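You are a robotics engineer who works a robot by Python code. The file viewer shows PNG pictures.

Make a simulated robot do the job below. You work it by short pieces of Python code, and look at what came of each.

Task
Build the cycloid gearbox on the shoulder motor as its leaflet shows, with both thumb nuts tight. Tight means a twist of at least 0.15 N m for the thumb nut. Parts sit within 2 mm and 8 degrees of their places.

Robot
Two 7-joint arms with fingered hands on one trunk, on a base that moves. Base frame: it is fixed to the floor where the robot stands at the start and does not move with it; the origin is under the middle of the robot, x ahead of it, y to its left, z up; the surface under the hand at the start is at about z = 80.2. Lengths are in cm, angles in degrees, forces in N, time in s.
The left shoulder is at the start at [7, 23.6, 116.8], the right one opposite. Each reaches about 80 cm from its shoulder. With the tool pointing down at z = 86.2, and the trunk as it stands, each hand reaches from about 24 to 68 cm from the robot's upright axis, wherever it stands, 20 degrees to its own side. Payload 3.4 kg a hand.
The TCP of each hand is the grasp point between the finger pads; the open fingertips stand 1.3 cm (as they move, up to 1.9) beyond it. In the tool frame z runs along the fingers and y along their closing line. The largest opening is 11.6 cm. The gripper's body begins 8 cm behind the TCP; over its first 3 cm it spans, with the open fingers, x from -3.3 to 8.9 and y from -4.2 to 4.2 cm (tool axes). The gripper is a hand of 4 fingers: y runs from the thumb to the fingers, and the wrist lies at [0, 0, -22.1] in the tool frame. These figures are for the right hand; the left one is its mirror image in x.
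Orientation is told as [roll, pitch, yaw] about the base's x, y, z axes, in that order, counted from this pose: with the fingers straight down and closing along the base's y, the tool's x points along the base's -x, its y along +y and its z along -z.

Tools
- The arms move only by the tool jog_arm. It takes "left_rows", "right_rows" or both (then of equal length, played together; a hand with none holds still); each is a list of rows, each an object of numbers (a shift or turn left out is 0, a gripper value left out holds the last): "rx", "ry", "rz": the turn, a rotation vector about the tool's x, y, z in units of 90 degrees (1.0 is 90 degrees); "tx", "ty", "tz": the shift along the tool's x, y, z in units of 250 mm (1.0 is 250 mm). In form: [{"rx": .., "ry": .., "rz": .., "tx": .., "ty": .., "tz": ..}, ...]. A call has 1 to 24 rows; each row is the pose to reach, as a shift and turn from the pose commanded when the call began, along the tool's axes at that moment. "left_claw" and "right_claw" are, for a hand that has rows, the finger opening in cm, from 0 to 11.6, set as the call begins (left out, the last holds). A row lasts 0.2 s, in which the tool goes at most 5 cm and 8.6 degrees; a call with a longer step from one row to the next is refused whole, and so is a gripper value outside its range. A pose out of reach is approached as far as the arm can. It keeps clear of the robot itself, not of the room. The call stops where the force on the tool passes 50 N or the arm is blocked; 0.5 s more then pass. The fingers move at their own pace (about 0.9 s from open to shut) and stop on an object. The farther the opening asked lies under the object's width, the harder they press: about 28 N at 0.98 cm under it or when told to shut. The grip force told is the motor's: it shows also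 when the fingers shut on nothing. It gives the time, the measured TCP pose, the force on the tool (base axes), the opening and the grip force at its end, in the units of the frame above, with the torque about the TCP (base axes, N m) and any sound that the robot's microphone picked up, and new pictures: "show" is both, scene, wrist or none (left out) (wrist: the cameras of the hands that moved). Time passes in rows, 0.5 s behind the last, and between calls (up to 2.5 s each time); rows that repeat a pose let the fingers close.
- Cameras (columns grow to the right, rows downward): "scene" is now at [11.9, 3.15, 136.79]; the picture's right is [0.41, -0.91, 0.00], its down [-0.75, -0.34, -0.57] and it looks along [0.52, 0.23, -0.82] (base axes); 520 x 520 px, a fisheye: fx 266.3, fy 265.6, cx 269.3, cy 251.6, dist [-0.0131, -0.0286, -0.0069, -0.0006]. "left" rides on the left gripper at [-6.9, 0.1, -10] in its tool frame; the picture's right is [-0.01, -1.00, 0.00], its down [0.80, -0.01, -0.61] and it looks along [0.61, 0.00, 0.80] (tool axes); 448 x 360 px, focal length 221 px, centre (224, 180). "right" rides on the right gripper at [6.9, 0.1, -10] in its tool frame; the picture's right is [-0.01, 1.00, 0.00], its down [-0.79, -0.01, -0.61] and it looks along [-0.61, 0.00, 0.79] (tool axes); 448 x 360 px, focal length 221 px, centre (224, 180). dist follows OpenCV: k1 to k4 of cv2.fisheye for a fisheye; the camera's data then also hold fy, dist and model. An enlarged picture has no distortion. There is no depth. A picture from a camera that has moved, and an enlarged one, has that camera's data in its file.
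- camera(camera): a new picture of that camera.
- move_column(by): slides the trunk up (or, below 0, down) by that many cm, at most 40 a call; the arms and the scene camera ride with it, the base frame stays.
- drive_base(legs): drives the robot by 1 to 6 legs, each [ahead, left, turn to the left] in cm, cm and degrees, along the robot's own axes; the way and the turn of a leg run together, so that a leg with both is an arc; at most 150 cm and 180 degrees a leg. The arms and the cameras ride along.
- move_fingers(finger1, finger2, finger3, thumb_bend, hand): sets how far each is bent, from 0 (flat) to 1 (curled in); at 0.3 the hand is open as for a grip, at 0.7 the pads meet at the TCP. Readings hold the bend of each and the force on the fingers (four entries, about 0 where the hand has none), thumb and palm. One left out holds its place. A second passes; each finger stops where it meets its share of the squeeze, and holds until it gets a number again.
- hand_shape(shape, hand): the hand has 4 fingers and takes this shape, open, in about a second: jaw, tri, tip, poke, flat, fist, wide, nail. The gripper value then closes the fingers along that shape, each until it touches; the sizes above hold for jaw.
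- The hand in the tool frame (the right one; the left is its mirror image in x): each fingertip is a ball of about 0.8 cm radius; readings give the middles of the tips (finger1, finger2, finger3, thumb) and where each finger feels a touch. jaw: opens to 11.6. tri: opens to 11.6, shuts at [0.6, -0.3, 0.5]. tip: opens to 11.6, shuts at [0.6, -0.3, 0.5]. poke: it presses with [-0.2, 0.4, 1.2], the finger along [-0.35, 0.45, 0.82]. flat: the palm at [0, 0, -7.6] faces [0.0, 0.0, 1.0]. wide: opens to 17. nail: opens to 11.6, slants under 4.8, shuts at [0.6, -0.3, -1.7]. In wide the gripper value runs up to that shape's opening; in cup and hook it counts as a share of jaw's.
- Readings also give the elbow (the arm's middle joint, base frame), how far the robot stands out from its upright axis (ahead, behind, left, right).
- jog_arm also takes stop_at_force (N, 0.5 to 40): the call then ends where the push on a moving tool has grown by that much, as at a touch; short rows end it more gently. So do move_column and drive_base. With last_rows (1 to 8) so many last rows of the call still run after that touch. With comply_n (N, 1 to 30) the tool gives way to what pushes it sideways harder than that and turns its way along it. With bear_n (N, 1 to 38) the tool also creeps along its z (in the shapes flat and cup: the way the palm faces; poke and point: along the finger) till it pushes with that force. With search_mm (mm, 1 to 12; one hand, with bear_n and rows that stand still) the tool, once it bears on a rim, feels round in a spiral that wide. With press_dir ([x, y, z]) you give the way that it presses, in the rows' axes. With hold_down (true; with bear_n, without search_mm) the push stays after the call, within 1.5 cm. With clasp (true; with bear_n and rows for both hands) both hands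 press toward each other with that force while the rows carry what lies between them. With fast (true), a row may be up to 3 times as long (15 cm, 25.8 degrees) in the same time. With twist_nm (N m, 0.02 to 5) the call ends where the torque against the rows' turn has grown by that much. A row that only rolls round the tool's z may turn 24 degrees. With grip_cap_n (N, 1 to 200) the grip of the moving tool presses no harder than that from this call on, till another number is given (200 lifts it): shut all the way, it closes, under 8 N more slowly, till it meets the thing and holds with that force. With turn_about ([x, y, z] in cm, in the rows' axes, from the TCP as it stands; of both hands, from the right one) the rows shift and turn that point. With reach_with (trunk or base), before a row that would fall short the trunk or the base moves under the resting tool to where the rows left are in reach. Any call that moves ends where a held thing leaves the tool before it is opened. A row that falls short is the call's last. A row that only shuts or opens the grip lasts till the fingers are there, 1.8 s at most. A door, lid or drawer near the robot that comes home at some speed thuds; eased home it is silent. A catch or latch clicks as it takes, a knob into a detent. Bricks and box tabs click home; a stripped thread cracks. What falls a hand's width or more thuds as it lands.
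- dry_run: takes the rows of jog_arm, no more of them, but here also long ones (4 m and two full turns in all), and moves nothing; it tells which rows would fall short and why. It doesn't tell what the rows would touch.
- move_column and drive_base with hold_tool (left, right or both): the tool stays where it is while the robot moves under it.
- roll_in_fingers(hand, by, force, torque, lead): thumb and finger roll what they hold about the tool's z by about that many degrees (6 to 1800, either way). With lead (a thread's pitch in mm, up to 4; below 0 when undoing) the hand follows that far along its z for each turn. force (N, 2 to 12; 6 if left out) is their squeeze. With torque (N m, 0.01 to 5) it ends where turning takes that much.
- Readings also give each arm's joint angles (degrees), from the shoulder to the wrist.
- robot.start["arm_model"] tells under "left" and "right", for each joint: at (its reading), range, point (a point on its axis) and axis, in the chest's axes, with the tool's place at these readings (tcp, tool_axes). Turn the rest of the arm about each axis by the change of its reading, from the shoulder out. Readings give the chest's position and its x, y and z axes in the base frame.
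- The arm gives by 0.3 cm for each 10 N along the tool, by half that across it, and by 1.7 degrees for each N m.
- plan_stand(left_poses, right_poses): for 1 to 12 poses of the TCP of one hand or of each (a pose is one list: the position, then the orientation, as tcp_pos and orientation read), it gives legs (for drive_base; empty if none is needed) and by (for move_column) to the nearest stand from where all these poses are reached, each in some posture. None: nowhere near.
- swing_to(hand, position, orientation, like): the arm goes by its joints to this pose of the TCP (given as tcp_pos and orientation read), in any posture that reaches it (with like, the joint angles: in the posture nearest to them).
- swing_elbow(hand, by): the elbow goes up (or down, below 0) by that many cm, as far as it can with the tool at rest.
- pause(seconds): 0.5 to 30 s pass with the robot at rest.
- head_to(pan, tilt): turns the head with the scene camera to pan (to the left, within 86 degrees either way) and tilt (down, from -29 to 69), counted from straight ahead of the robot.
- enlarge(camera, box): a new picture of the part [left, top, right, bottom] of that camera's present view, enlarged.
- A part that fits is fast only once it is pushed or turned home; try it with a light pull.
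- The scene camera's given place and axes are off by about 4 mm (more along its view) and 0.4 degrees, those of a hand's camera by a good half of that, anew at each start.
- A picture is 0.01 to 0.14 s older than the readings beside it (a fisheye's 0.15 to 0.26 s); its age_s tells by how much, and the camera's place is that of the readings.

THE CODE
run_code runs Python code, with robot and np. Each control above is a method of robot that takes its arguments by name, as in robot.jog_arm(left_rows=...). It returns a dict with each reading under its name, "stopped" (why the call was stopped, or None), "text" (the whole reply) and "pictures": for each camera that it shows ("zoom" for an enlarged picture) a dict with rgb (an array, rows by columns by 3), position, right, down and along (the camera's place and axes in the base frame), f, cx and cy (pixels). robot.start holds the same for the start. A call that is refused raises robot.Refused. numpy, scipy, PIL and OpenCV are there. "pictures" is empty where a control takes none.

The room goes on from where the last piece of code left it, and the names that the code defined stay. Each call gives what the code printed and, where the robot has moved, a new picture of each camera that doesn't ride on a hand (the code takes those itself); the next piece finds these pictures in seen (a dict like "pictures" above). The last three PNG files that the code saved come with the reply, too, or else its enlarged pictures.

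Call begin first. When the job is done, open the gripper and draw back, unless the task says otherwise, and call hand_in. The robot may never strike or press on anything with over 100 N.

Request:
begin()

```text
The code runs in /workdir/runs/start0.
t: 0.0
left_tcp_pos: [26.06, 32.04, 116.1]
left_orientation: [-0.1, 0.1, 0.0]
left_wrist_force: [-0.9, -0.2, 0.5]
left_torque: [-0.02, 0.03, 0.01]
left_grip_width: 11.58
left_gripper_force: 0.1
left_shape: jaw
left_bend: [0.3, 0.3, 0.3, 0.3]
left_finger forces: [0.0, 0.0, 0.0, 0.0, 0.1, 0.0]
left_fingertips: [[-1.86, 6.6, 0.45], [1.92, 6.65, 0.43], [1.94, -6.61, 0.48], [-1.88, -6.61, 0.49]]
left_joint angles: [37.5, 120.0, 1.7, 130.1, 136.6, -103.0, 125.7]
left_elbow: [0.99, 47.21, 129.43]
right_tcp_pos: [47.5, 0.17, 114.9]
right_orientation: [-0.1, 0.1, -0.1]
right_wrist_force: [0.2, -0.2, -0.2]
right_torque: [-0.02, 0.0, 0.0]
right_grip_width: 11.63
right_gripper_force: 0.1
right_shape: jaw
right_bend: [0.3, 0.3, 0.3, 0.3]
right_finger forces: [0.1, 0.0, 0.0, 0.0, 0.0, 0.0]
right_fingertips: [[1.93, 6.64, 0.49], [-1.89, 6.58, 0.51], [-1.89, -6.62, 0.53], [1.84, -6.62, 0.52]]
right_joint angles: [102.8, 6.0, -68.9, 68.8, 94.5, -115.2, -23.8]
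right_elbow: [33.42, -23.54, 123.99]
trunk travel left (down, up): [-67.5, 26.5]
robot x, y, heading: [-0.04, 0.26, -0.2]
stands out: [52.2, 26.3, 55.2, 31.0]
chest position: [0.28, 0.08, 116.79]
chest axes: [[1.0, 0.0, -0.002], [0.0, 1.0, -0.0013], [0.002, 0.0013, 1.0]]
head pan, tilt: [24.1, 55.2]
at 0 s; pictures: scene
```

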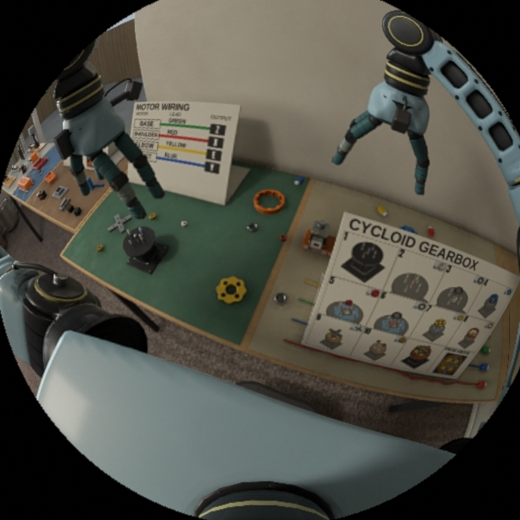

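```python
import numpy as np
from PIL import Image
print(robot.start.keys())
print(robot.start["arm_model"])
def save(p,name):
    Image.fromarray(p['rgb']).save(name)
r=robot.enlarge(camera="scene",box=[300,190,520,410])
print(r['text']); z=r['pictures']['zoom']; print(z['rgb'].shape, {k:v for k,v in z.items() if k!='rgb'})
save(z,'a.png')
r=robot.enlarge(camera="scene",box=[70,140,320,390]); save(r['pictures']['zoom'],'b.png')
```

```text
dict_keys(['stopped', 'text', 't', 'left_tcp_pos', 'left_orientation', 'left_wrist_force', 'left_torque', 'left_grip_width', 'left_gripper_force', 'left_shape', 'left_bend', 'left_finger forces', 'left_fingertips', 'left_joint angles', 'left_elbow', 'right_tcp_pos', 'right_orientation', 'right_wrist_force', 'right_torque', 'right_grip_width', 'right_gripper_force', 'right_shape', 'right_bend', 'right_finger forces', 'right_fingertips', 'right_joint angles', 'right_elbow', 'trunk travel left (down, up)', 'robot x, y, heading', 'stands out', 'chest position', 'chest axes', 'head pan, tilt', 'pictures', 'arm_model'])
{'left': {'at': [37.52, 119.98, 1.68, 130.08, 136.59, -103.02, 125.73], 'range': [[-66.0, 170.0], [-23.0, 147.0], [-147.0, 147.0], [2.0, 144.0], [-164.0, 164.0], [-115.0, 115.0], [-172.0, 172.0]], 'point': [[6.77, 16.77, 0.04], [6.77, 23.46, 0.05], [4.26, 30.56, 3.31], [0.65, 47.09, 12.72], [9.08, 43.43, 16.95], [25.39, 31.68, 21.63], [25.41, 31.69, 16.13]], 'axis': [[0.0, -1.0, -0.0013], [0.792, -0.0008, 0.6106], [0.3051, -0.8657, -0.3969], [0.5519, 0.5004, -0.6671], [-0.7902, 0.5693, -0.2268], [-0.5839, -0.8118, -0.003], [-0.0031, -0.0015, 1.0]], 'slides': [False, False, False, False, False, False, False], 'tcp': [25.46, 31.72, -0.51], 'tool_axes': [[-1.0, 0.0, -0.0031], [0.0, 1.0, 0.0015], [0.0031, 0.0015, -1.0]]}, 'right':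 {'at': [102.82, 6.02, -68.94, 68.84, 94.48, -115.21, -23.81], 'range': [[-66.0, 170.0], [-23.0, 147.0], [-147.0, 147.0], [2.0, 144.0], [-164.0, 164.0], [-115.0, 115.0], [-172.0, 172.0]], 'point': [[6.77, -17.07, 0.0], [6.77, -23.76, -0.01], [14.72, -24.62, 1.82], [33.32, -23.98, 7.15], [39.43, -17.19, 11.52], [46.94, -0.12, 20.36], [46.96, -0.11, 14.86]], 'axis': [[0.0, -1.0, -0.0013], [0.2238, 0.0013, -0.9746], [0.9693, -0.1052, 0.2225], [-0.2456, -0.3585, 0.9007], [0.3639, 0.8271, 0.4284], [0.9149, -0.4036, 0.0021], [0.003, 0.0016, -1.0]], 'slides': [False, False, False, False, False, False, False], 'tcp': [47.01, -0.08, -1.78], 'tool_axes': [[-1.0, -0.0001, -0.003], [-0.0001, 1.0, 0.0016], [0.003, 0.0016, -1.0]]}}
0.77 times; it has an f, cx and cy of its own
(520, 520, 3) {'position': array([ 11.9 ,   3.15, 136.79]), 'right': array([ 4.088e-01, -9.126e-01,  4.000e-04]), 'down': array([-0.7504, -0.3363, -0.5689]), 'along': array([ 0.5194,  0.2323, -0.8224]), 'f': 204.9, 'cx': 80.5, 'cy': 80.5, 'age_s': 0.173}
at 0 s; pictures: a.png, b.png
```

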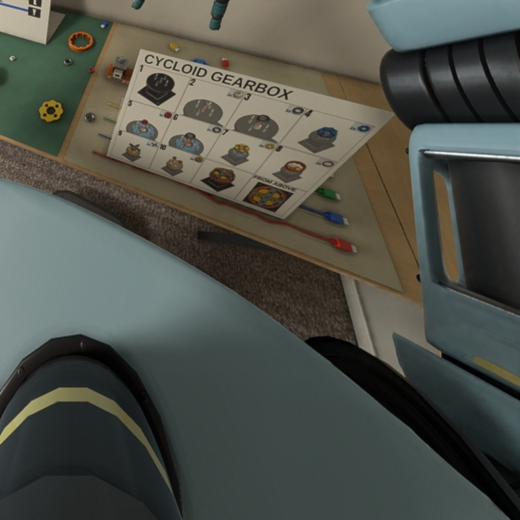

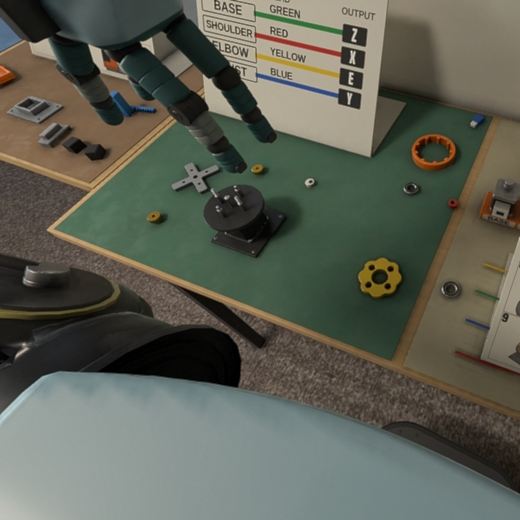

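```python
r=robot.head_to(pan=-12,tilt=52)
print(r['text'])
p=r['pictures']['scene']; print({k:v for k,v in p.items() if k!='rgb'})
save(p,'s.png')
```

```text
t: 1.4
left_tcp_pos: [26.08, 32.06, 116.07]
left_orientation: [-0.1, 0.1, 0.0]
left_wrist_force: [-0.7, -0.2, -0.3]
left_torque: [-0.03, 0.02, 0.01]
left_grip_width: 11.58
left_gripper_force: 0.2
left_shape: jaw
left_bend: [0.3, 0.3, 0.3, 0.3]
left_finger forces: [0.0, 0.0, 0.0, 0.0, 0.0, 0.0]
left_fingertips: [[-1.86, 6.6, 0.45], [1.92, 6.65, 0.43], [1.94, -6.61, 0.48], [-1.88, -6.61, 0.49]]
left_joint angles: [37.5, 119.9, 1.6, 130.0, 136.5, -103.0, 125.7]
left_elbow: [0.99, 47.21, 129.43]
right_tcp_pos: [47.51, 0.21, 114.89]
right_orientation: [-0.1, 0.1, -0.1]
right_wrist_force: [0.1, 1.3, 0.3]
right_torque: [0.01, 0.01, -0.01]
right_grip_width: 11.63
right_gripper_force: 0.0
right_shape: jaw
right_bend: [0.3, 0.3, 0.3, 0.3]
right_finger forces: [0.1, 0.0, 0.0, 0.0, 0.1, 0.1]
right_fingertips: [[1.93, 6.64, 0.49], [-1.89, 6.58, 0.51], [-1.89, -6.62, 0.53], [1.84, -6.62, 0.52]]
right_joint angles: [102.9, 5.8, -69.0, 68.6, 94.5, -115.3, -23.9]
right_elbow: [33.58, -23.88, 124.17]
trunk travel left (down, up): [-67.5, 26.5]
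robot x, y, heading: [-0.04, 0.26, -0.2]
stands out: [52.2, 26.3, 55.2, 30.9]
chest position: [0.29, 0.08, 116.79]
chest axes: [[1.0, 0.0, -0.002], [0.0, 1.0, -0.0013], [0.002, 0.0013, 1.0]]
head pan, tilt: [-12.0, 51.9]
{'position': array([ 12.7 ,  -1.4 , 137.22]), 'right': array([-0.208 , -0.9781,  0.0017]), 'down': array([-0.7712,  0.1629, -0.6154]), 'along': array([ 0.6017, -0.1293, -0.7882]), 'f': 266.3, 'cx': 269.3, 'cy': 251.6, 'fy': 265.6, 'dist': array([-0.0131, -0.0286, -0.0069, -0.0006]), 'model': 'fisheye', 'age_s': 0.19}
at 1 s; pictures: scene, s.png
```

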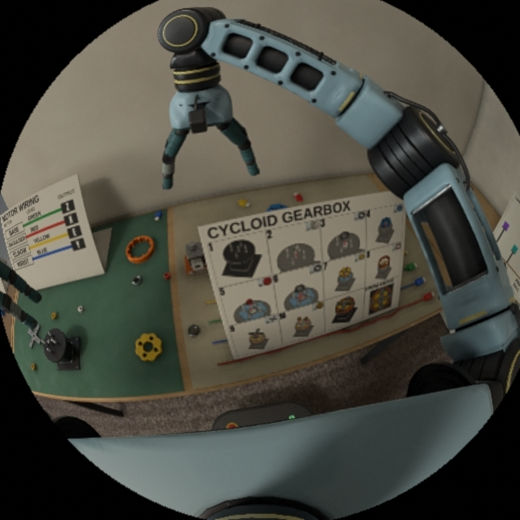

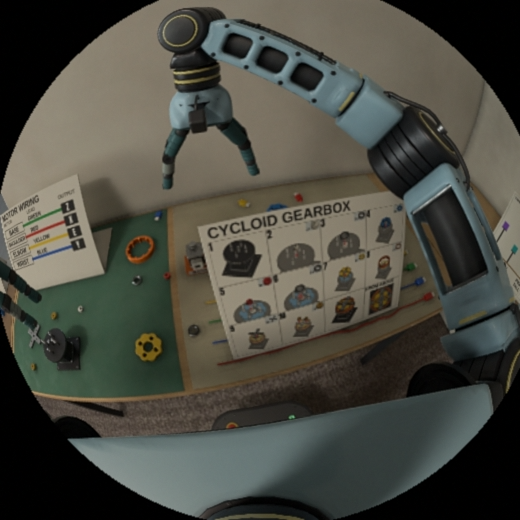

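```python
def zoom(cam,box,name=None):
    r=robot.enlarge(camera=cam,box=box); z=r['pictures']['zoom']
    if name: save(z,name)
    return z
zoom('scene',[195,165,415,385],'a.png')
zoom('scene',[210,220,320,330],'b.png')
zoom('scene',[310,195,420,305],'c.png')
```

```text
at 1 s; pictures: a.png, b.png, c.png
```

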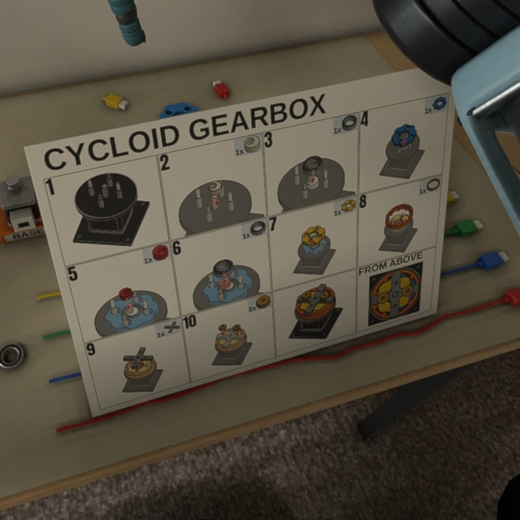

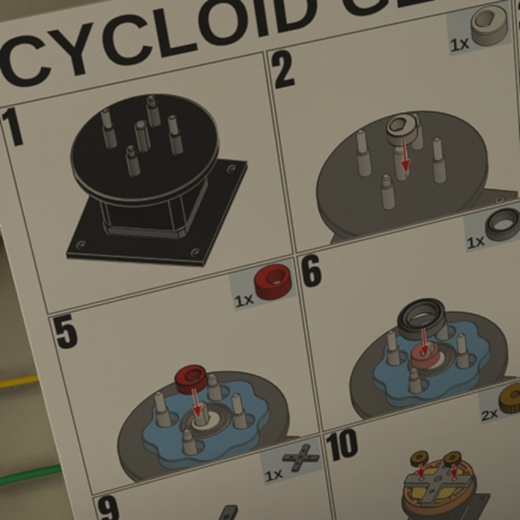

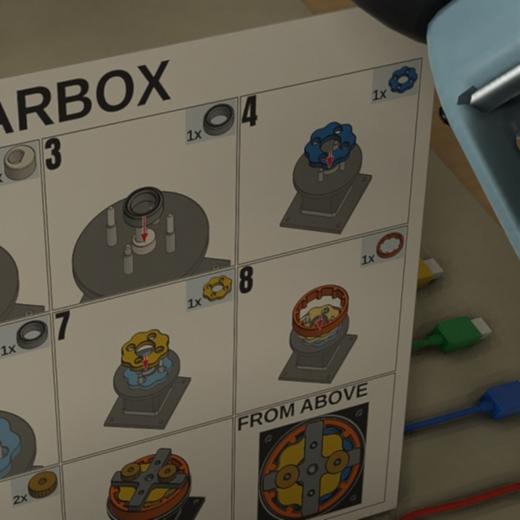

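```python
zoom('scene',[255,215,335,295],'a.png')
zoom('scene',[225,285,305,365],'b.png')
zoom('scene',[320,260,400,340],'c.png')
```

```text
at 1 s; pictures: a.png, b.png, c.png
```

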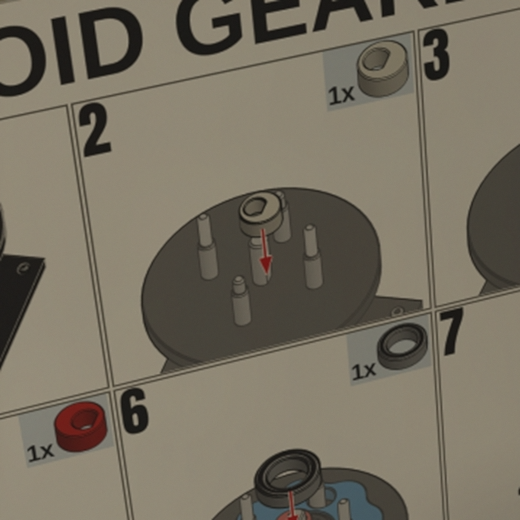

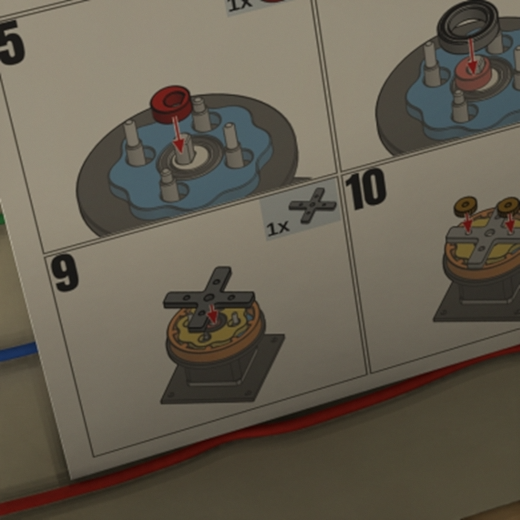

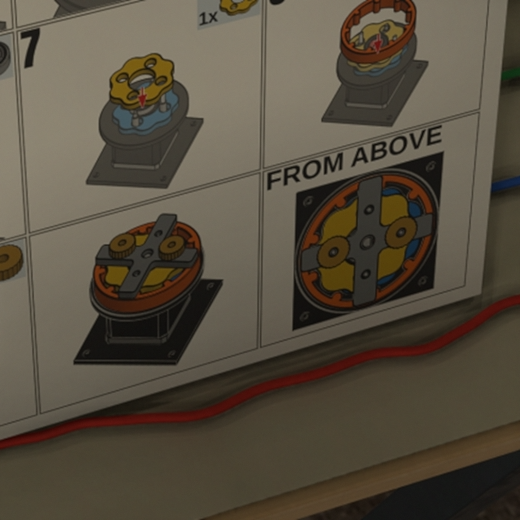

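```python
r=robot.head_to(pan=45,tilt=58)
p=r['pictures']['scene']; print({k:v for k,v in p.items() if k!='rgb'})
zoom('scene',[150,130,390,370],'a.png')
```

```text
{'position': array([ 10.19,   5.09, 136.44]), 'right': array([ 7.062e-01, -7.080e-01, -5.000e-04]), 'down': array([-0.6016, -0.5997, -0.5276]), 'along': array([ 0.3732,  0.3729, -0.8495]), 'f': 266.3, 'cx': 269.3, 'cy': 251.6, 'fy': 265.6, 'dist': array([-0.0131, -0.0286, -0.0069, -0.0006]), 'model': 'fisheye', 'age_s': 0.18}
at 3 s; pictures: scene, a.png
```

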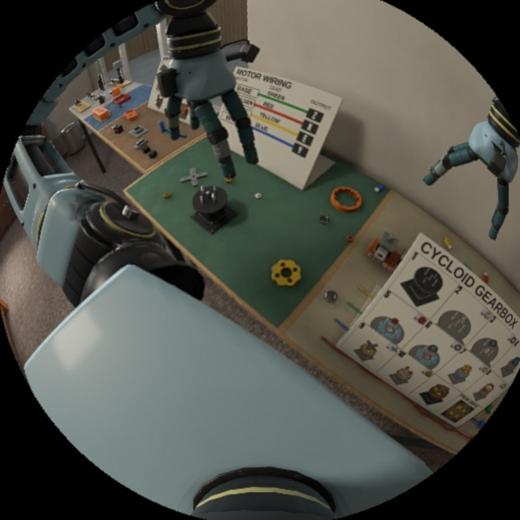

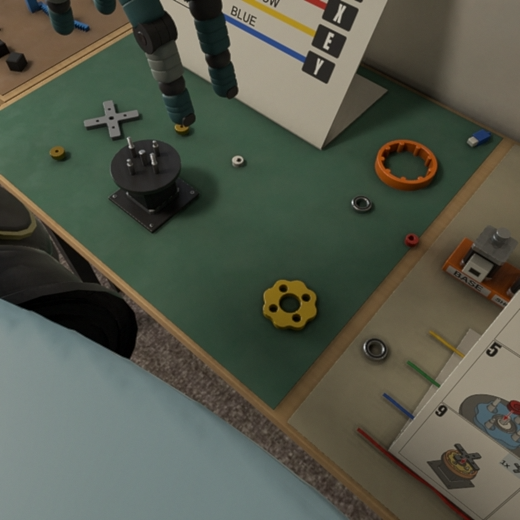

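```python
import cv2
from scipy.spatial.transform import Rotation as Rot
def ray(p,u,v):
    if p.get('model')=='fisheye':
        K=np.array([[p['f'],0,p['cx']],[0,p['fy'],p['cy']],[0,0,1.]])
        xy=cv2.fisheye.undistortPoints(np.array([[[u,v]]],float),K,np.array(p['dist'],float))[0,0]
    else:
        xy=np.array([(u-p['cx'])/p['f'],(v-p['cy'])/p['f']])
    d=xy[0]*np.array(p['right'])+xy[1]*np.array(p['down'])+np.array(p['along'])
    return d/np.linalg.norm(d)
def hit(p,u,v,z):
    d=ray(p,u,v); o=np.array(p['position']); return o+d*(z-o[2])/d[2]
def proj(p,X):
    X=np.atleast_2d(np.array(X,float))-np.array(p['position'])
    c=np.stack([X@p['right'],X@p['down'],X@p['along']],1)
    if p.get('model')=='fisheye':
        r=np.hypot(c[:,0],c[:,1]); th=np.arctan2(r,c[:,2]); k=p['dist']
        td=th*(1+k[0]*th**2+k[1]*th**4+k[2]*th**6+k[3]*th**8)
        s=td/np.maximum(r,1e-9)
        o=np.stack([p['f']*s*c[:,0]+p['cx'],p['fy']*s*c[:,1]+p['cy']],1)
    else:
        o=np.stack([p['f']*c[:,0]/c[:,2]+p['cx'],p['f']*c[:,1]/c[:,2]+p['cy']],1)
    return o if len(o)>1 else o[0]
z=zoom('scene',[150,130,390,370])
for n,(u,v,h) in dict(motor=(146,162,85.5),motorbase=(153,231,80.2),cross=(112,119,80.5),nut1=(58,152,80.7),nut2=(183,129,80.7),white=(238,160,80.8),ring=(406,162,81.2),brg1=(362,203,80.7),red=(411,239,80.8),yellow=(290,303,80.8),brg2=(375,348,80.7),card=(323,148,80.2),card2=(387,91,80.2),corner=(277,411,80.2),edge=(0,180,80.2),leaf=(390,450,80.2),basem=(480,275,80.2)).items():
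    print(n,hit(z,u,v,h).round(1))
zoom('scene',[170,160,250,240],'a.png')
zoom('scene',[250,235,340,325],'b.png')
zoom('scene',[300,170,380,250],'c.png')
```

```text
motor [33.4 50.7 85.5]
motorbase [28.3 44.2 80.2]
cross [37.7 66.8 80.5]
nut1 [27.2 66.5 80.7]
nut2 [44.4 56.5 80.7]
white [45.9 45.1 80.8]
ring [63.5 26.3 81.2]
brg1 [52.8 26.2 80.7]
red [52.5 17.4 80.8]
yellow [33.4 22.5 80.8]
brg2 [36.2 11.  80.7]
card [57.6 37.8 80.2]
card2 [75.9 38.9 80.2]
corner [22.4 14.3 80.2]
edge [17.8 68.2 80.2]
leaf [28.1  2.5 80.2]
basem [54.7  7.5 80.2]
at 3 s; pictures: a.png, b.png, c.png
```

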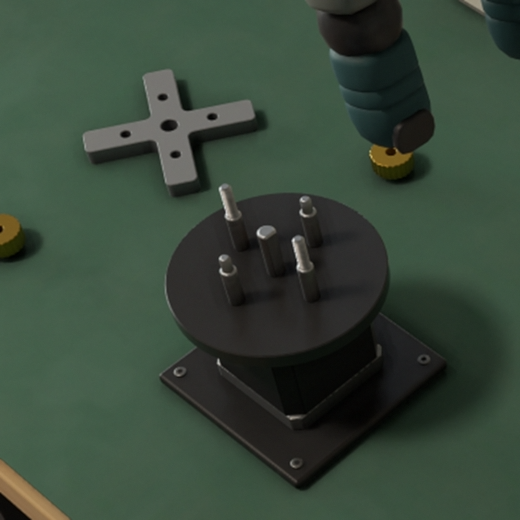

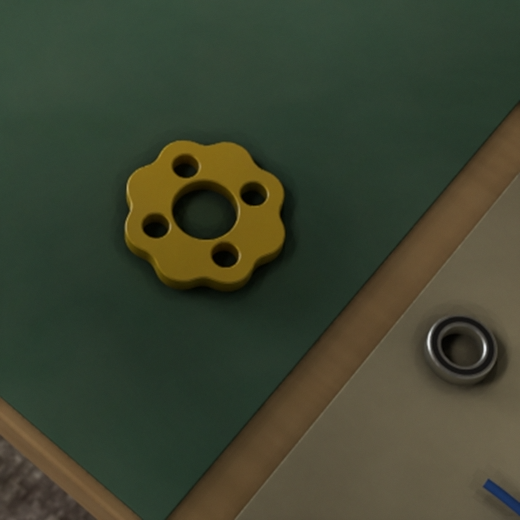

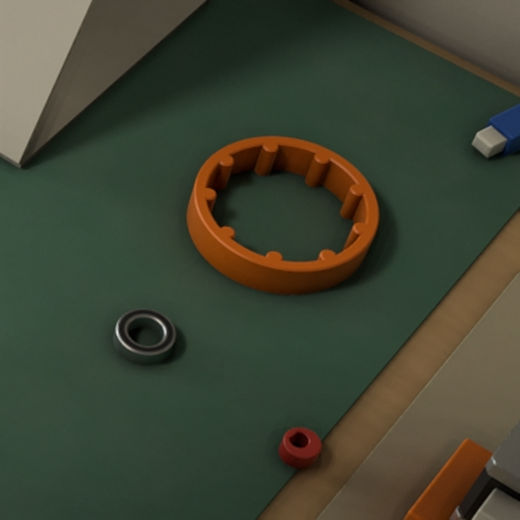

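```python
for c in ['left','right']:
    r=robot.camera(camera=c); p=r['pictures'][c]; print(r['text']); print({k:v for k,v in p.items() if k!='rgb'})
    Image.fromarray(p['rgb']).resize((896,720),Image.LANCZOS).save(c+'.png')
```

```text
taken
{'position': array([ 32.78,  32.26, 126.1 ]), 'right': array([ 0.0092, -1.    ,  0.0035]), 'down': array([-0.794 , -0.0051,  0.6078]), 'along': array([-0.6078, -0.0084, -0.794 ]), 'f': 221.0, 'cx': 224.0, 'cy': 180.0, 'age_s': 0.028}
taken
{'position': array([ 40.48,   0.42, 124.83]), 'right': array([ 1.19e-02,  1.00e+00, -5.00e-04]), 'down': array([ 0.7963, -0.0092,  0.6048]), 'along': array([ 0.6048, -0.0076, -0.7963]), 'f': 221.0, 'cx': 224.0, 'cy': 180.0, 'age_s': 0.018}
at 3 s; pictures: left.png, right.png
```

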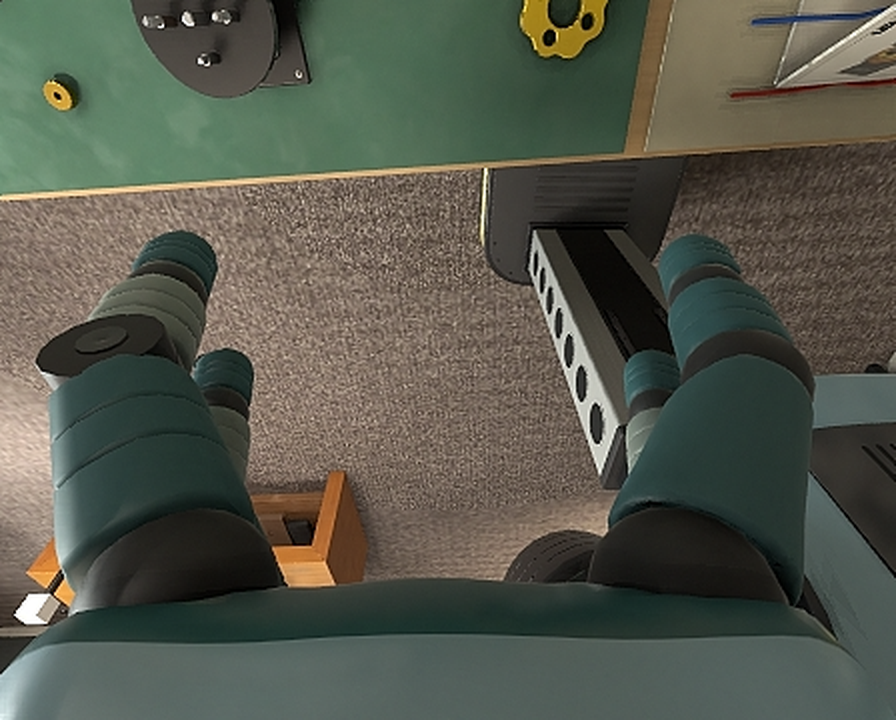

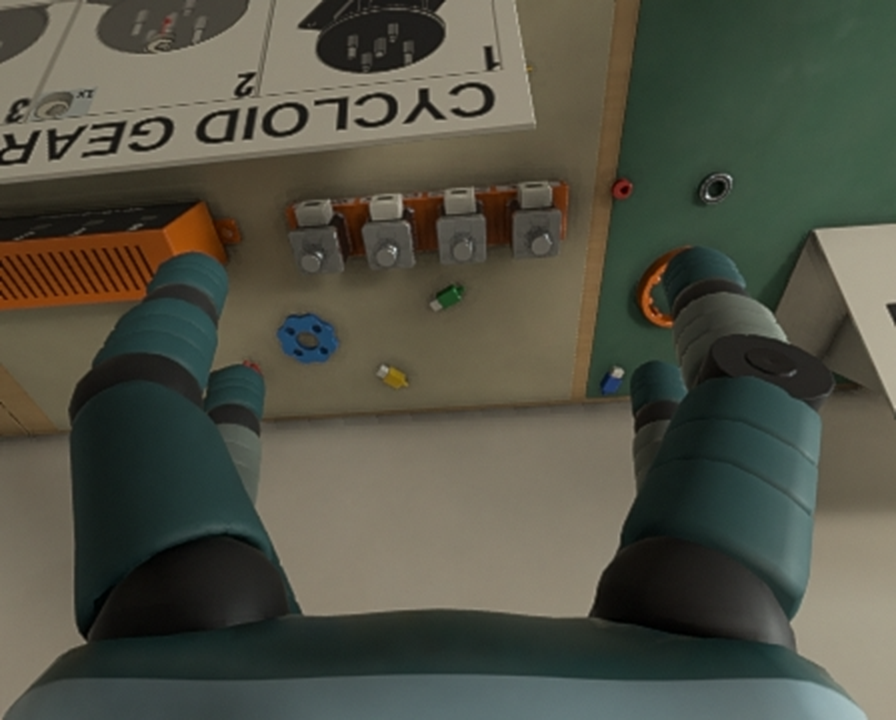

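```python
p=robot.camera(camera='right')['pictures']['right']
for n,(u,v,h) in dict(blue=(307,337,80.8),yel=(392,376,80.8),green=(447,297,80.8),redplug=(250,365,80.8),wall1=(300,418,80.2),wall2=(585,400,80.2),m1=(311,260,86),m4=(540,243,86),red=(622,188,80.8),brg=(715,186,80.7),box=(222,235,80.2),card=(813,230,80.2)).items():
    print(n,hit(p,u/2,v/2,h).round(1))
# leaflet top corner
ps=robot.head_to(pan=0,tilt=52)['pictures']['scene']
z=zoom('right',[110,120,230,220],'a.png')
z=zoom('right',[130,70,300,150],'b.png')
```

```text
blue [ 70.2 -16.9  80.8]
yel [76.4 -7.2 80.8]
green [65.  -0.  80.8]
redplug [ 74.4 -25.   80.8]
wall1 [ 84.4 -21.   80.2]
wall2 [81.4 18.6 80.2]
m1 [ 58.  -12.7  86. ]
m4 [56.6  8.7 86. ]
red [53.3 17.  80.8]
brg [53.2 26.  80.7]
box [ 57.7 -23.4  80.2]
card [57.9 38.  80.2]
at 5 s; pictures: scene, a.png, b.png
```

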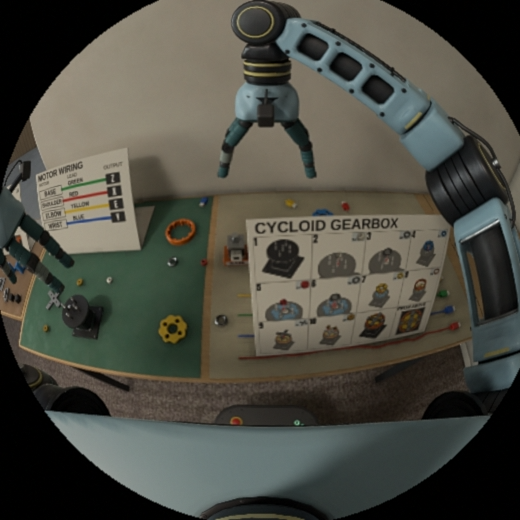

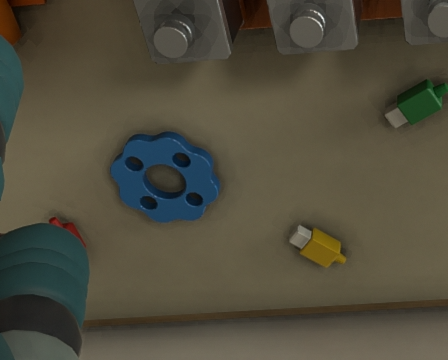

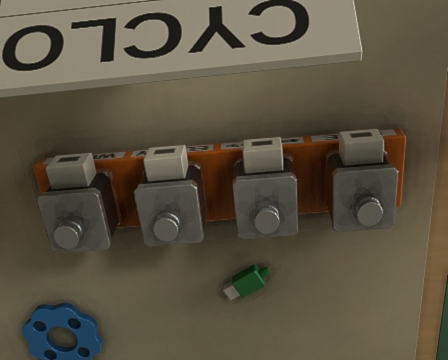

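```python
import time
R0=np.array([[-1,0,0],[0,1,0],[0,0,-1.]])
def Rof(o): return Rot.from_euler('xyz',o,degrees=True).as_matrix()@R0
def oof(R): return Rot.from_matrix(R@R0.T).as_euler('xyz',degrees=True)
S={'last':robot.start}
def upd(r):
    if 'left_tcp_pos' in r: S['last']=r
    return r
def pose(h):
    r=S['last']; return np.array(r[h+'_tcp_pos'],float),Rof(r[h+'_orientation'])
def brief(r,h):
    print('t',r['t'],'stop',r['stopped'],'pos',r[h+'_tcp_pos'],'ori',r[h+'_orientation'],'F',r[h+'_wrist_force'],'T',r[h+'_torque'],'w',r[h+'_grip_width'],'gf',r[h+'_gripper_force'])
def row(t,rv):
    t=np.array(t)/25.; rv=np.degrees(np.array(rv))/90.
    return dict(tx=float(t[0]),ty=float(t[1]),tz=float(t[2]),rx=float(rv[0]),ry=float(rv[1]),rz=float(rv[2]))
def jog(h,rows,claw=None,**kw):
    a={h+'_rows':rows}
    if claw is not None: a[h+'_claw']=float(claw)
    a.update(kw)
    return upd(robot.jog_arm(**a))
def claw(h,w,n=3,**kw):
    return jog(h,[row([0,0,0],[0,0,0])]*n,claw=w,**kw)
for sh in ['nail','tip']:
    r=upd(robot.hand_shape(shape=sh,hand='left'))
    print(sh,r['left_fingertips'],r['left_grip_width'])
    for w in [8,6,4.8,4,3,2,1.6,1]:
        r=claw('left',w)
        print(w,r['left_fingertips'],r['left_grip_width'],r['left_bend'])
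        if w==2:
            p=robot.camera(camera='left')['pictures']['left']; Image.fromarray(p['rgb']).resize((896,720),Image.LANCZOS).save(sh+'.png')
print(r['text'])
```

```text
nail [[-1.86, 6.6, 0.45], [1.92, 6.65, 0.43], [1.94, -6.61, 0.48], [-1.88, -6.61, 0.49]] 11.58
8 [[-1.84, 4.81, 0.48], [1.92, 4.76, 0.55], [1.81, -4.76, 0.43], [-1.87, -4.72, 0.35]] 7.99 [0.42, 0.42, 0.42, 0.43]
6 [[-1.97, 3.54, -0.63], [1.95, 3.63, -0.57], [1.84, -3.59, -0.54], [-1.93, -3.65, -0.6]] 6.02 [0.51, 0.51, 0.51, 0.48]
4.8 [[-1.81, 2.75, -1.32], [1.82, 2.77, -1.26], [1.91, -2.91, -1.33], [-1.9, -2.75, -1.33]] 4.85 [0.58, 0.58, 0.58, 0.48]
4 [[-1.91, 2.62, -1.62], [1.93, 2.65, -1.61], [1.89, -2.62, -1.67], [-1.9, -2.58, -1.59]] 4.06 [0.6, 0.6, 0.6, 0.48]
3 [[-1.93, 2.3, -1.74], [1.89, 2.31, -1.79], [1.89, -2.32, -1.71], [-1.81, -2.3, -1.78]] 2.93 [0.63, 0.63, 0.64, 0.48]
2 [[-1.91, 1.77, -1.79], [1.97, 1.81, -1.82], [1.9, -1.81, -1.8], [-1.94, -1.8, -1.69]] 1.95 [0.69, 0.69, 0.69, 0.48]
1.6 [[-1.91, 1.54, -1.78], [1.92, 1.6, -1.74], [1.88, -1.64, -1.77], [-1.91, -1.58, -1.77]] 1.63 [0.7, 0.7, 0.7, 0.48]
1 [[-1.9, 1.29, -1.72], [1.92, 1.23, -1.69], [1.9, -1.34, -1.68], [-1.89, -1.3, -1.7]] 0.96 [0.72, 0.72, 0.72, 0.48]
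tip [[-1.86, 6.35, 0.5], [1.88, 6.35, 0.47], [1.9, -6.39, 0.52], [-1.92, -6.34, 0.56]] 11.27
8 [[-1.78, 4.81, 0.44], [1.98, 4.72, 0.5], [1.89, -4.81, 0.54], [-1.92, -4.75, 0.52]] 8.1 [0.43, 0.43, 0.43, 0.43]
6 [[-1.91, 3.82, 0.45], [1.88, 3.86, 0.47], [1.89, -3.69, 0.54], [-1.84, -3.78, 0.52]] 5.96 [0.5, 0.5, 0.5, 0.49]
4.8 [[-1.88, 3.13, 0.47], [1.93, 3.11, 0.48], [1.86, -3.2, 0.41], [-1.93, -3.21, 0.41]] 4.72 [0.54, 0.54, 0.54, 0.54]
4 [[-1.95, 2.85, 0.47], [1.9, 2.82, 0.5], [1.85, -2.77, 0.5], [-1.89, -2.74, 0.47]] 3.77 [0.57, 0.57, 0.57, 0.57]
3 [[-1.87, 2.3, 0.49], [1.96, 2.17, 0.4], [1.89, -2.31, 0.45], [-1.86, -2.28, 0.44]] 2.74 [0.6, 0.6, 0.6, 0.6]
2 [[-1.88, 1.68, 0.51], [1.91, 1.74, 0.56], [1.92, -1.64, 0.5], [-1.85, -1.79, 0.53]] 1.89 [0.64, 0.64, 0.64, 0.64]
1.6 [[-1.9, 1.62, 0.47], [1.93, 1.64, 0.42], [1.87, -1.57, 0.39], [-1.84, -1.58, 0.46]] 1.53 [0.65, 0.64, 0.65, 0.65]
1 [[-1.9, 1.22, 0.52], [1.94, 1.14, 0.41], [1.96, -1.27, 0.39], [-1.92, -1.23, 0.37]] 0.98 [0.68, 0.67, 0.67, 0.66]
t: 26.0
left_tcp_pos: [25.95, 31.89, 116.19]
left_orientation: [-0.1, 0.1, 0.0]
left_wrist_force: [0.8, 0.0, 0.2]
left_mean force: [0.09, 0.09, -0.07]
left_torque: [-0.01, 0.01, -0.02]
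left_grip_width: 0.98
left_gripper_force: 0.1
left_shape: tip
left_bend: [0.68, 0.67, 0.67, 0.66]
left_finger forces: [0.0, 0.0, 0.1, 0.0, 0.0, 0.0]
left_fingertips: [[-1.9, 1.22, 0.52], [1.94, 1.14, 0.41], [1.96, -1.27, 0.39], [-1.92, -1.23, 0.37]]
left_joint angles: [37.5, 120.1, 1.9, 130.1, 136.9, -103.0, 125.9]
left_elbow: [1.05, 47.31, 129.41]
right_tcp_pos: [47.51, 0.21, 114.9]
right_orientation: [-0.1, 0.1, -0.1]
right_wrist_force: [-0.5, -0.2, -1.2]
right_mean force: [0.0, 0.29, 0.01]
right_torque: [0.01, 0.0, -0.02]
right_grip_width: 11.63
right_gripper_force: 0.1
right_shape: jaw
right_bend: [0.3, 0.3, 0.3, 0.3]
right_finger forces: [0.0, 0.0, 0.0, 0.1, 0.0, 0.0]
right_fingertips: [[1.93, 6.64, 0.49], [-1.89, 6.58, 0.51], [-1.89, -6.62, 0.53], [1.84, -6.62, 0.52]]
right_joint angles: [102.9, 5.9, -69.0, 68.6, 94.5, -115.3, -23.9]
right_elbow: [33.58, -23.88, 124.17]
left joints allow a turn about the tool's z of: [310.0, -60.0]
trunk travel left (down, up): [-67.5, 26.5]
robot x, y, heading: [-0.04, 0.26, -0.2]
stands out: [52.2, 26.3, 55.2, 30.9]
chest position: [0.28, 0.08, 116.79]
chest axes: [[1.0, 0.0, -0.002], [0.0, 1.0, -0.0013], [0.002, 0.0013, 1.0]]
head pan, tilt: [0.0, 51.9]
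at 26 s; pictures: scene, nail.png, tip.png
```

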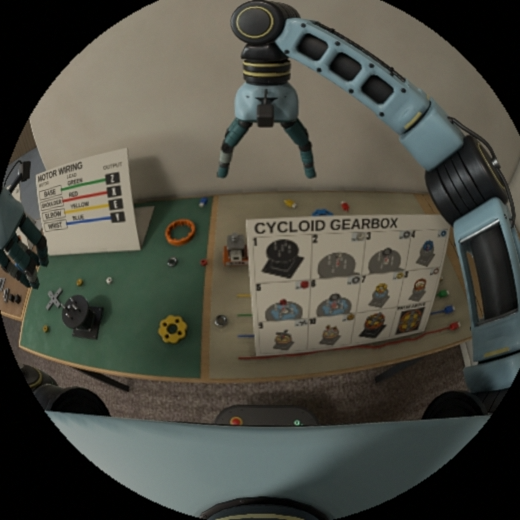

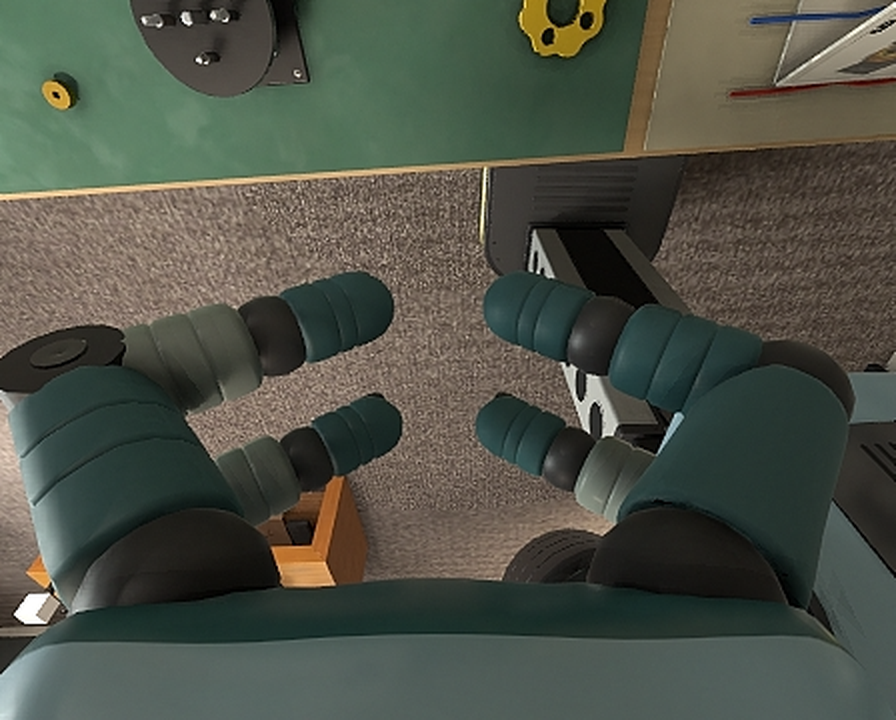

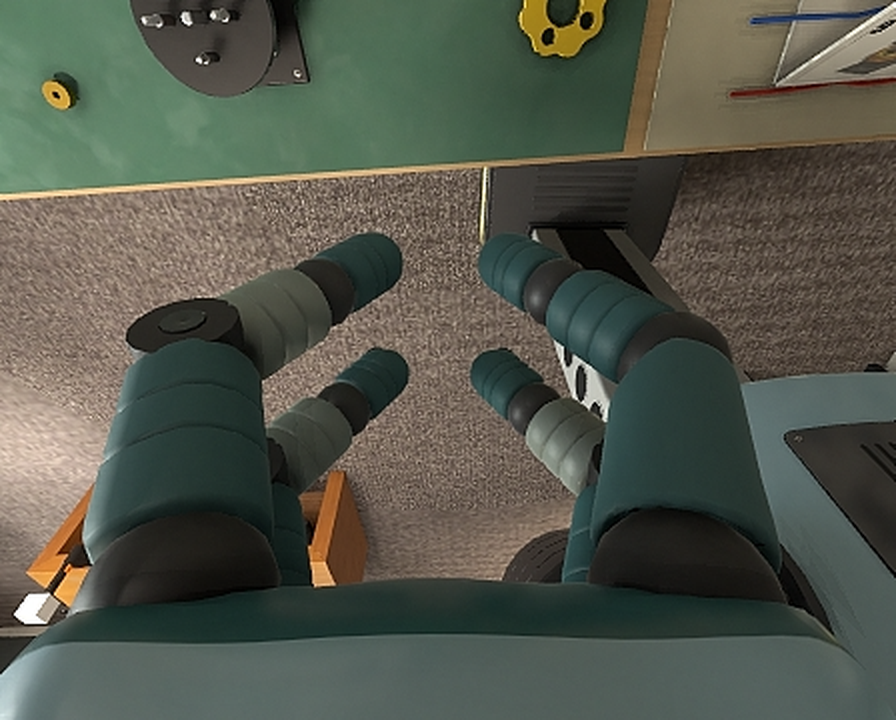

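```python
def tri(obs):
    A=np.zeros((3,3));b=np.zeros(3)
    for p,u,v in obs:
        d=ray(p,u,v);M=np.eye(3)-np.outer(d,d);A+=M;b+=M@np.array(p['position'])
    X=np.linalg.solve(A,b)
    return X,[np.round(proj(p,X)-[u,v],1) for p,u,v in obs]
ps=seen['scene']; pr=robot.camera(camera='right')['pictures']['right']
print('leaflet top left',tri([(ps,246.5,219.5),(pr,533/2,126/2)]))
p0=robot.start['pictures']['scene']
print('leaf bottom', hit(ps,257,356,80.2),hit(ps,424,338,80.2))
X,_=tri([(ps,246.5,219.5),(pr,533/2,126/2)])
print('leaf top right', hit(ps,446,214,X[2]))
print('wiring card bottom',hit(ps,140,250,80.2), 'top same height', hit(ps,128,148,X[2]),hit(ps,38,160,X[2]))
r=upd(robot.head_to(pan=20,tilt=69))
zoom('scene',[110,150,410,450],'a.png')
print(robot.plan_stand(right_poses=[[70.2,-16.9,82,0,0,0],[70.2,-16.9,105,0,0,0]]))
```

```text
leaflet top left (array([ 43.54748586,   3.69553983, 106.39044355]), [array([0.9, 0.1]), array([1.9, 0.1])])
leaf bottom [28.52789611  2.75627819 80.2       ] [ 29.8872097  -38.59405705  80.2       ]
leaf top right [ 46.74976331 -36.19081519 106.39044355]
wiring card bottom [57.93329509 38.6035164  80.2       ] top same height [ 73.13229597  38.95706921 106.39044355] [ 84.29018364  94.24007595 106.39044355]
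{'stopped': None, 'text': 'legs: [[22.5, 0.0, 0.0]]\nby: 0.0', 'legs': [[22.5, 0.0, 0.0]], 'by': 0.0, 'pictures': {}}
at 27 s; pictures: scene, a.png
```

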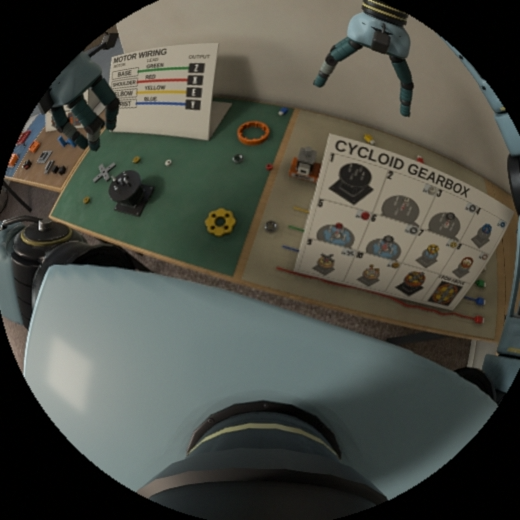

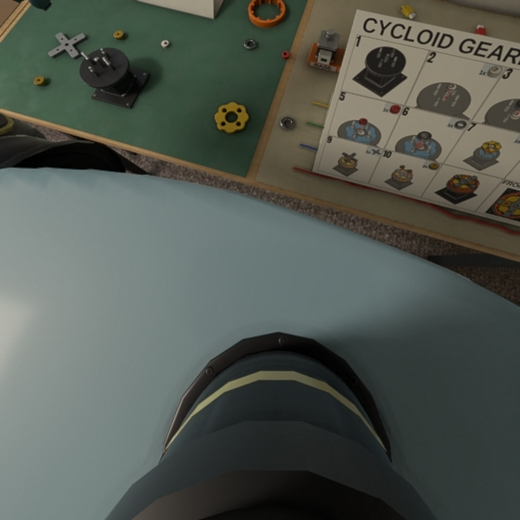

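```python
def mkrows(h,pos,R,step=3.5,astep=7.0,hold=0,frm=None):
    p0,Rc=frm if frm is not None else pose(h)
    pos=p0 if pos is None else np.array(pos,float)
    R=Rc if R is None else R
    t=Rc.T@(pos-p0); rv=Rot.from_matrix(Rc.T@R).as_rotvec()
    n=int(max(1,np.ceil(np.linalg.norm(t)/step),np.ceil(np.degrees(np.linalg.norm(rv))/astep)))
    return t,rv,n
def move(h,pos=None,ori=None,R=None,step=3.5,astep=7.0,hold=1,cl=None,quiet=False,**kw):
    if ori is not None: R=Rof(ori)
    p0,Rc=pose(h)
    pos=p0 if pos is None else np.array(pos,float); R=Rc if R is None else R
    while True:
        t,rv,n=mkrows(h,pos,R,step,astep)
        m=min(n,22)
        rows=[row(t*(i+1)/n,rv*(i+1)/n) for i in range(m)]
        if m==n: rows+= [rows[-1]]*min(hold,24-m)
        r=jog(h,rows,claw=cl,**kw)
        if r['stopped'] or m==n: break
    if not quiet or r['stopped']: brief(r,h)
    return r
def dry(h,pos=None,ori=None):
    t,rv,n=mkrows(h,pos,None if ori is None else Rof(ori)); n=min(n,24)
    print(robot.dry_run(**{h+'_rows':[row(t*(i+1)/n,rv*(i+1)/n) for i in range(n)]})['text'])
def cam(c,name=None,sc=2):
    p=robot.camera(camera=c)['pictures'][c]
    if name: Image.fromarray(p['rgb']).resize((p['rgb'].shape[1]*sc,p['rgb'].shape[0]*sc),Image.LANCZOS).save(name)
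    return p
upd(robot.hand_shape(shape='jaw',hand='left'))
dry('left',[28,42,108],[-25,0,30])
r=move('left',[28,42,108],[-25,0,30]); print(r['left_joint angles'])
pl=cam('left','a.png')
```

```text
every row is in reach
left fingertips at the last pose, as now bent (base frame): [[27.0, 47.7, 104.8], [23.7, 45.9, 104.8], [29.5, 35.8, 110.2], [32.8, 37.6, 110.3]]
t 30.1 stop None pos [28.03, 42.06, 108.08] ori [-24.9, -0.1, 30.2] F [0.0, 1.2, -0.2] T [0.0, -0.03, -0.02] w 11.58 gf 0.1
[65.7, 130.7, -55.6, 122.5, 133.5, -82.4, 116.8]
at 30 s; pictures: scene, a.png
```

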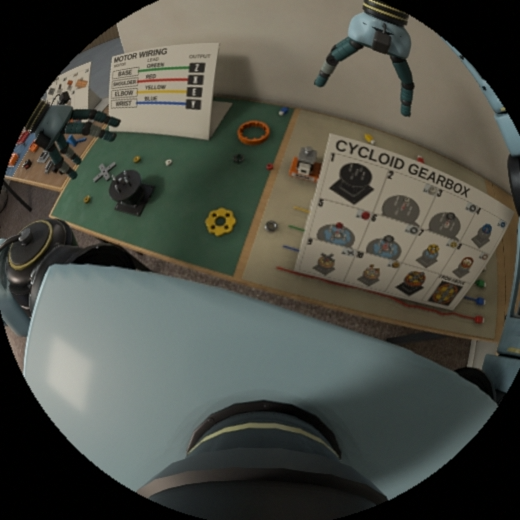

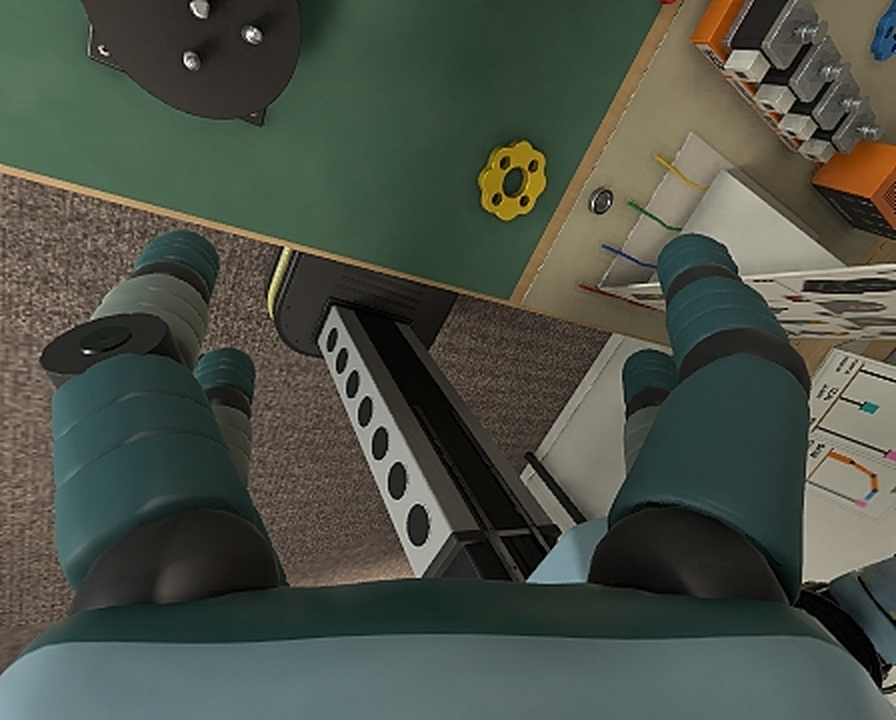

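```python
def hity(p,u,v,y):
    d=ray(p,u,v); o=np.array(p['position']); return o+d*(y-o[1])/d[1]
print(hity(pl,367/2,313/2,0),hity(pl,500/2,532/2,0),hity(pl,560/2,535/2,0),hity(pl,607/2,518/2,0))
r=move('left',[32,36,108],[-35,25,30]); print(r['left_joint angles'])
pl=cam('left','a.png')
```

```text
[-8.12058631  0.         20.13031016] [-8.22935049  0.         87.49063209] [-5.13526426e-02  7.10542736e-15  9.46020999e+01] [ 6.70284303  0.         97.6404074 ]
t 31.5 stop None pos [31.92, 35.63, 108.14] ori [-35.2, 25.2, 29.7] F [0.4, 0.3, 0.3] T [0.01, -0.01, 0.0] w 11.58 gf 0.1
[55.3, 111.4, -50.2, 111.1, 145.8, -89.6, 132.7]
at 32 s; pictures: scene, a.png
```

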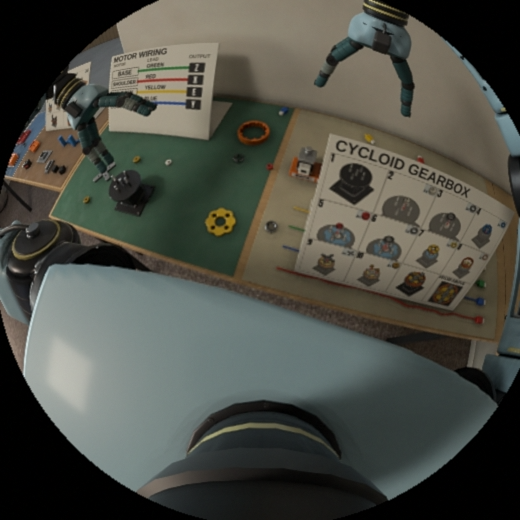

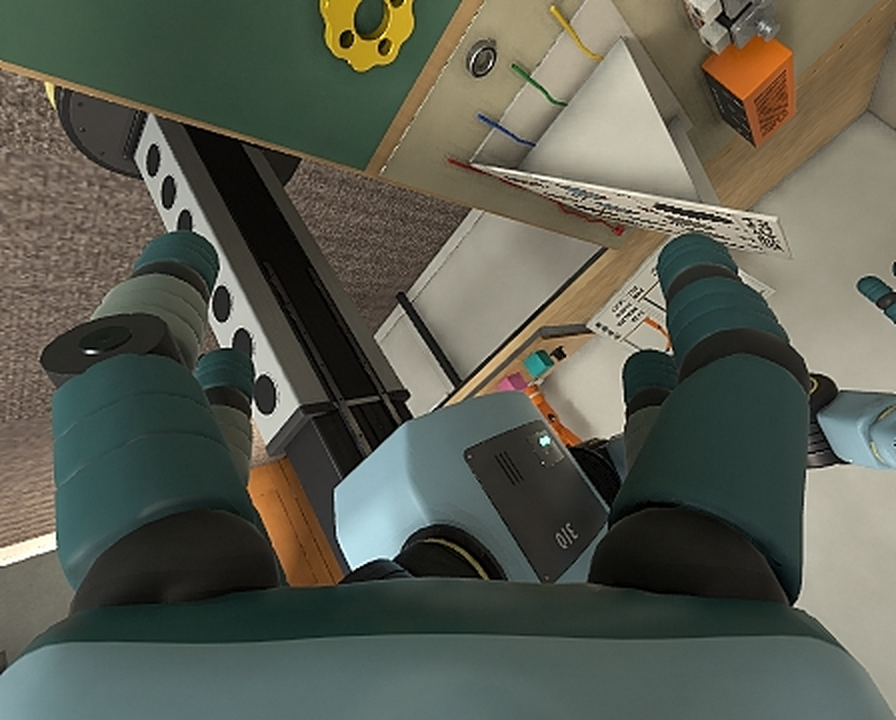

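```python
r=move('left',[26,38,112],[0,0,0])
r=upd(robot.head_to(pan=0,tilt=52)); ps=r['pictures']['scene']
print('legs',hit(ps,128,388,0),hit(ps,378,380,0),'base',hit(ps,218,418,20),hit(ps,310,418,20),hit(ps,265,405,20))
zoom('scene',[60,300,260,500],'a.png');zoom('scene',[280,300,480,500],'b.png')
```

```text
t 34.0 stop None pos [26.25, 38.18, 111.72] ori [0.0, 0.1, 0.2] F [-0.1, -0.2, 0.9] T [0.0, -0.02, 0.02] w 11.58 gf 0.1
legs [24.24059428 77.48928021  0.        ] [ 32.80444988 -57.79393468   0.        ] base [15.02867206 21.60257495 20.        ] [ 15.47112807 -16.98578759  20.        ] [22.0267356   1.86802452 20.        ]
at 35 s; pictures: scene, a.png, b.png
```

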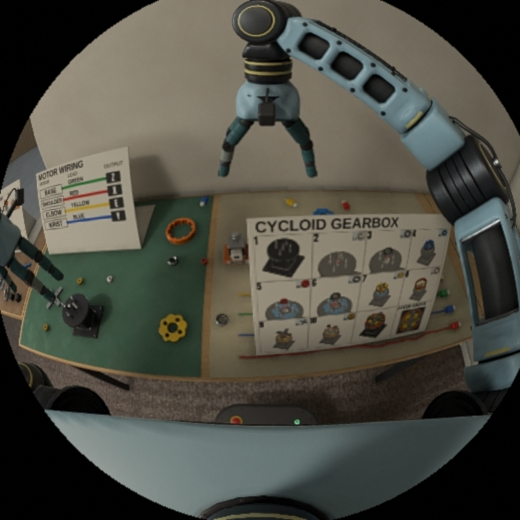

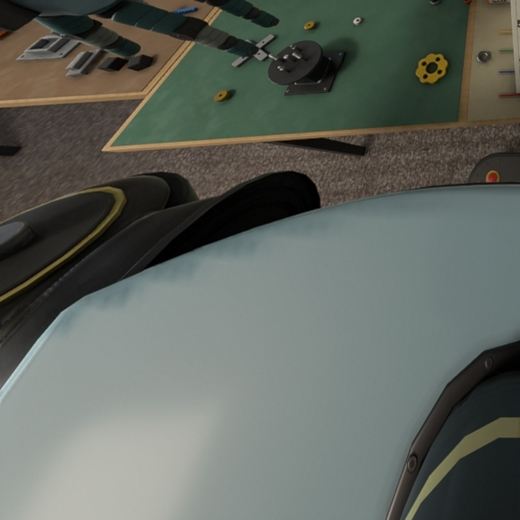

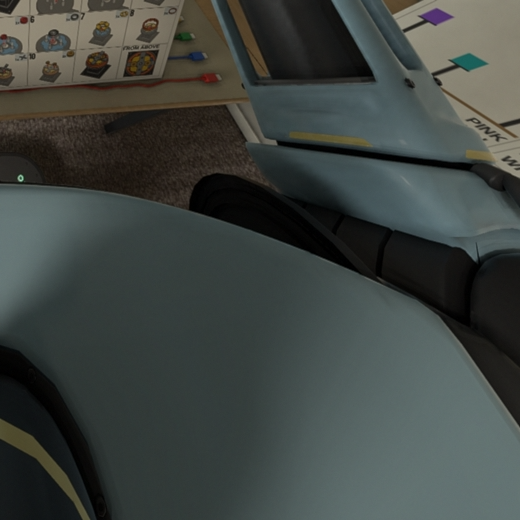

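```python
r=upd(robot.head_to(pan=-35,tilt=60)); ps=r['pictures']['scene']
def lp(a,b): # leaflet coords
    TL=np.array([43.5,3.7,106.4]);TR=np.array([46.7,-36.2,106.4]);BL=np.array([28.5,2.8,80.2]);BR=np.array([29.9,-38.6,80.2])
    return (TL*(1-a)+TR*a)*(1-b)+(BL*(1-a)+BR*a)*b
def zat(c,p,X,half,name=None):
    u,v=proj(p,X); H,W=p['rgb'].shape[:2]
    hv=half*H/W
    u=min(max(u,half),W-half); v=min(max(v,hv),H-hv)
    return zoom(c,[float(u-half),float(v-hv),float(u+half),float(v+hv)],name)
zat('scene',ps,lp(.86,.82),26,'a.png');zat('scene',ps,lp(.62,.82),28,'b.png');zat('scene',ps,lp(.87,.54),28,'c.png')
```

```text
at 37 s; pictures: scene, a.png, b.png, c.png
```

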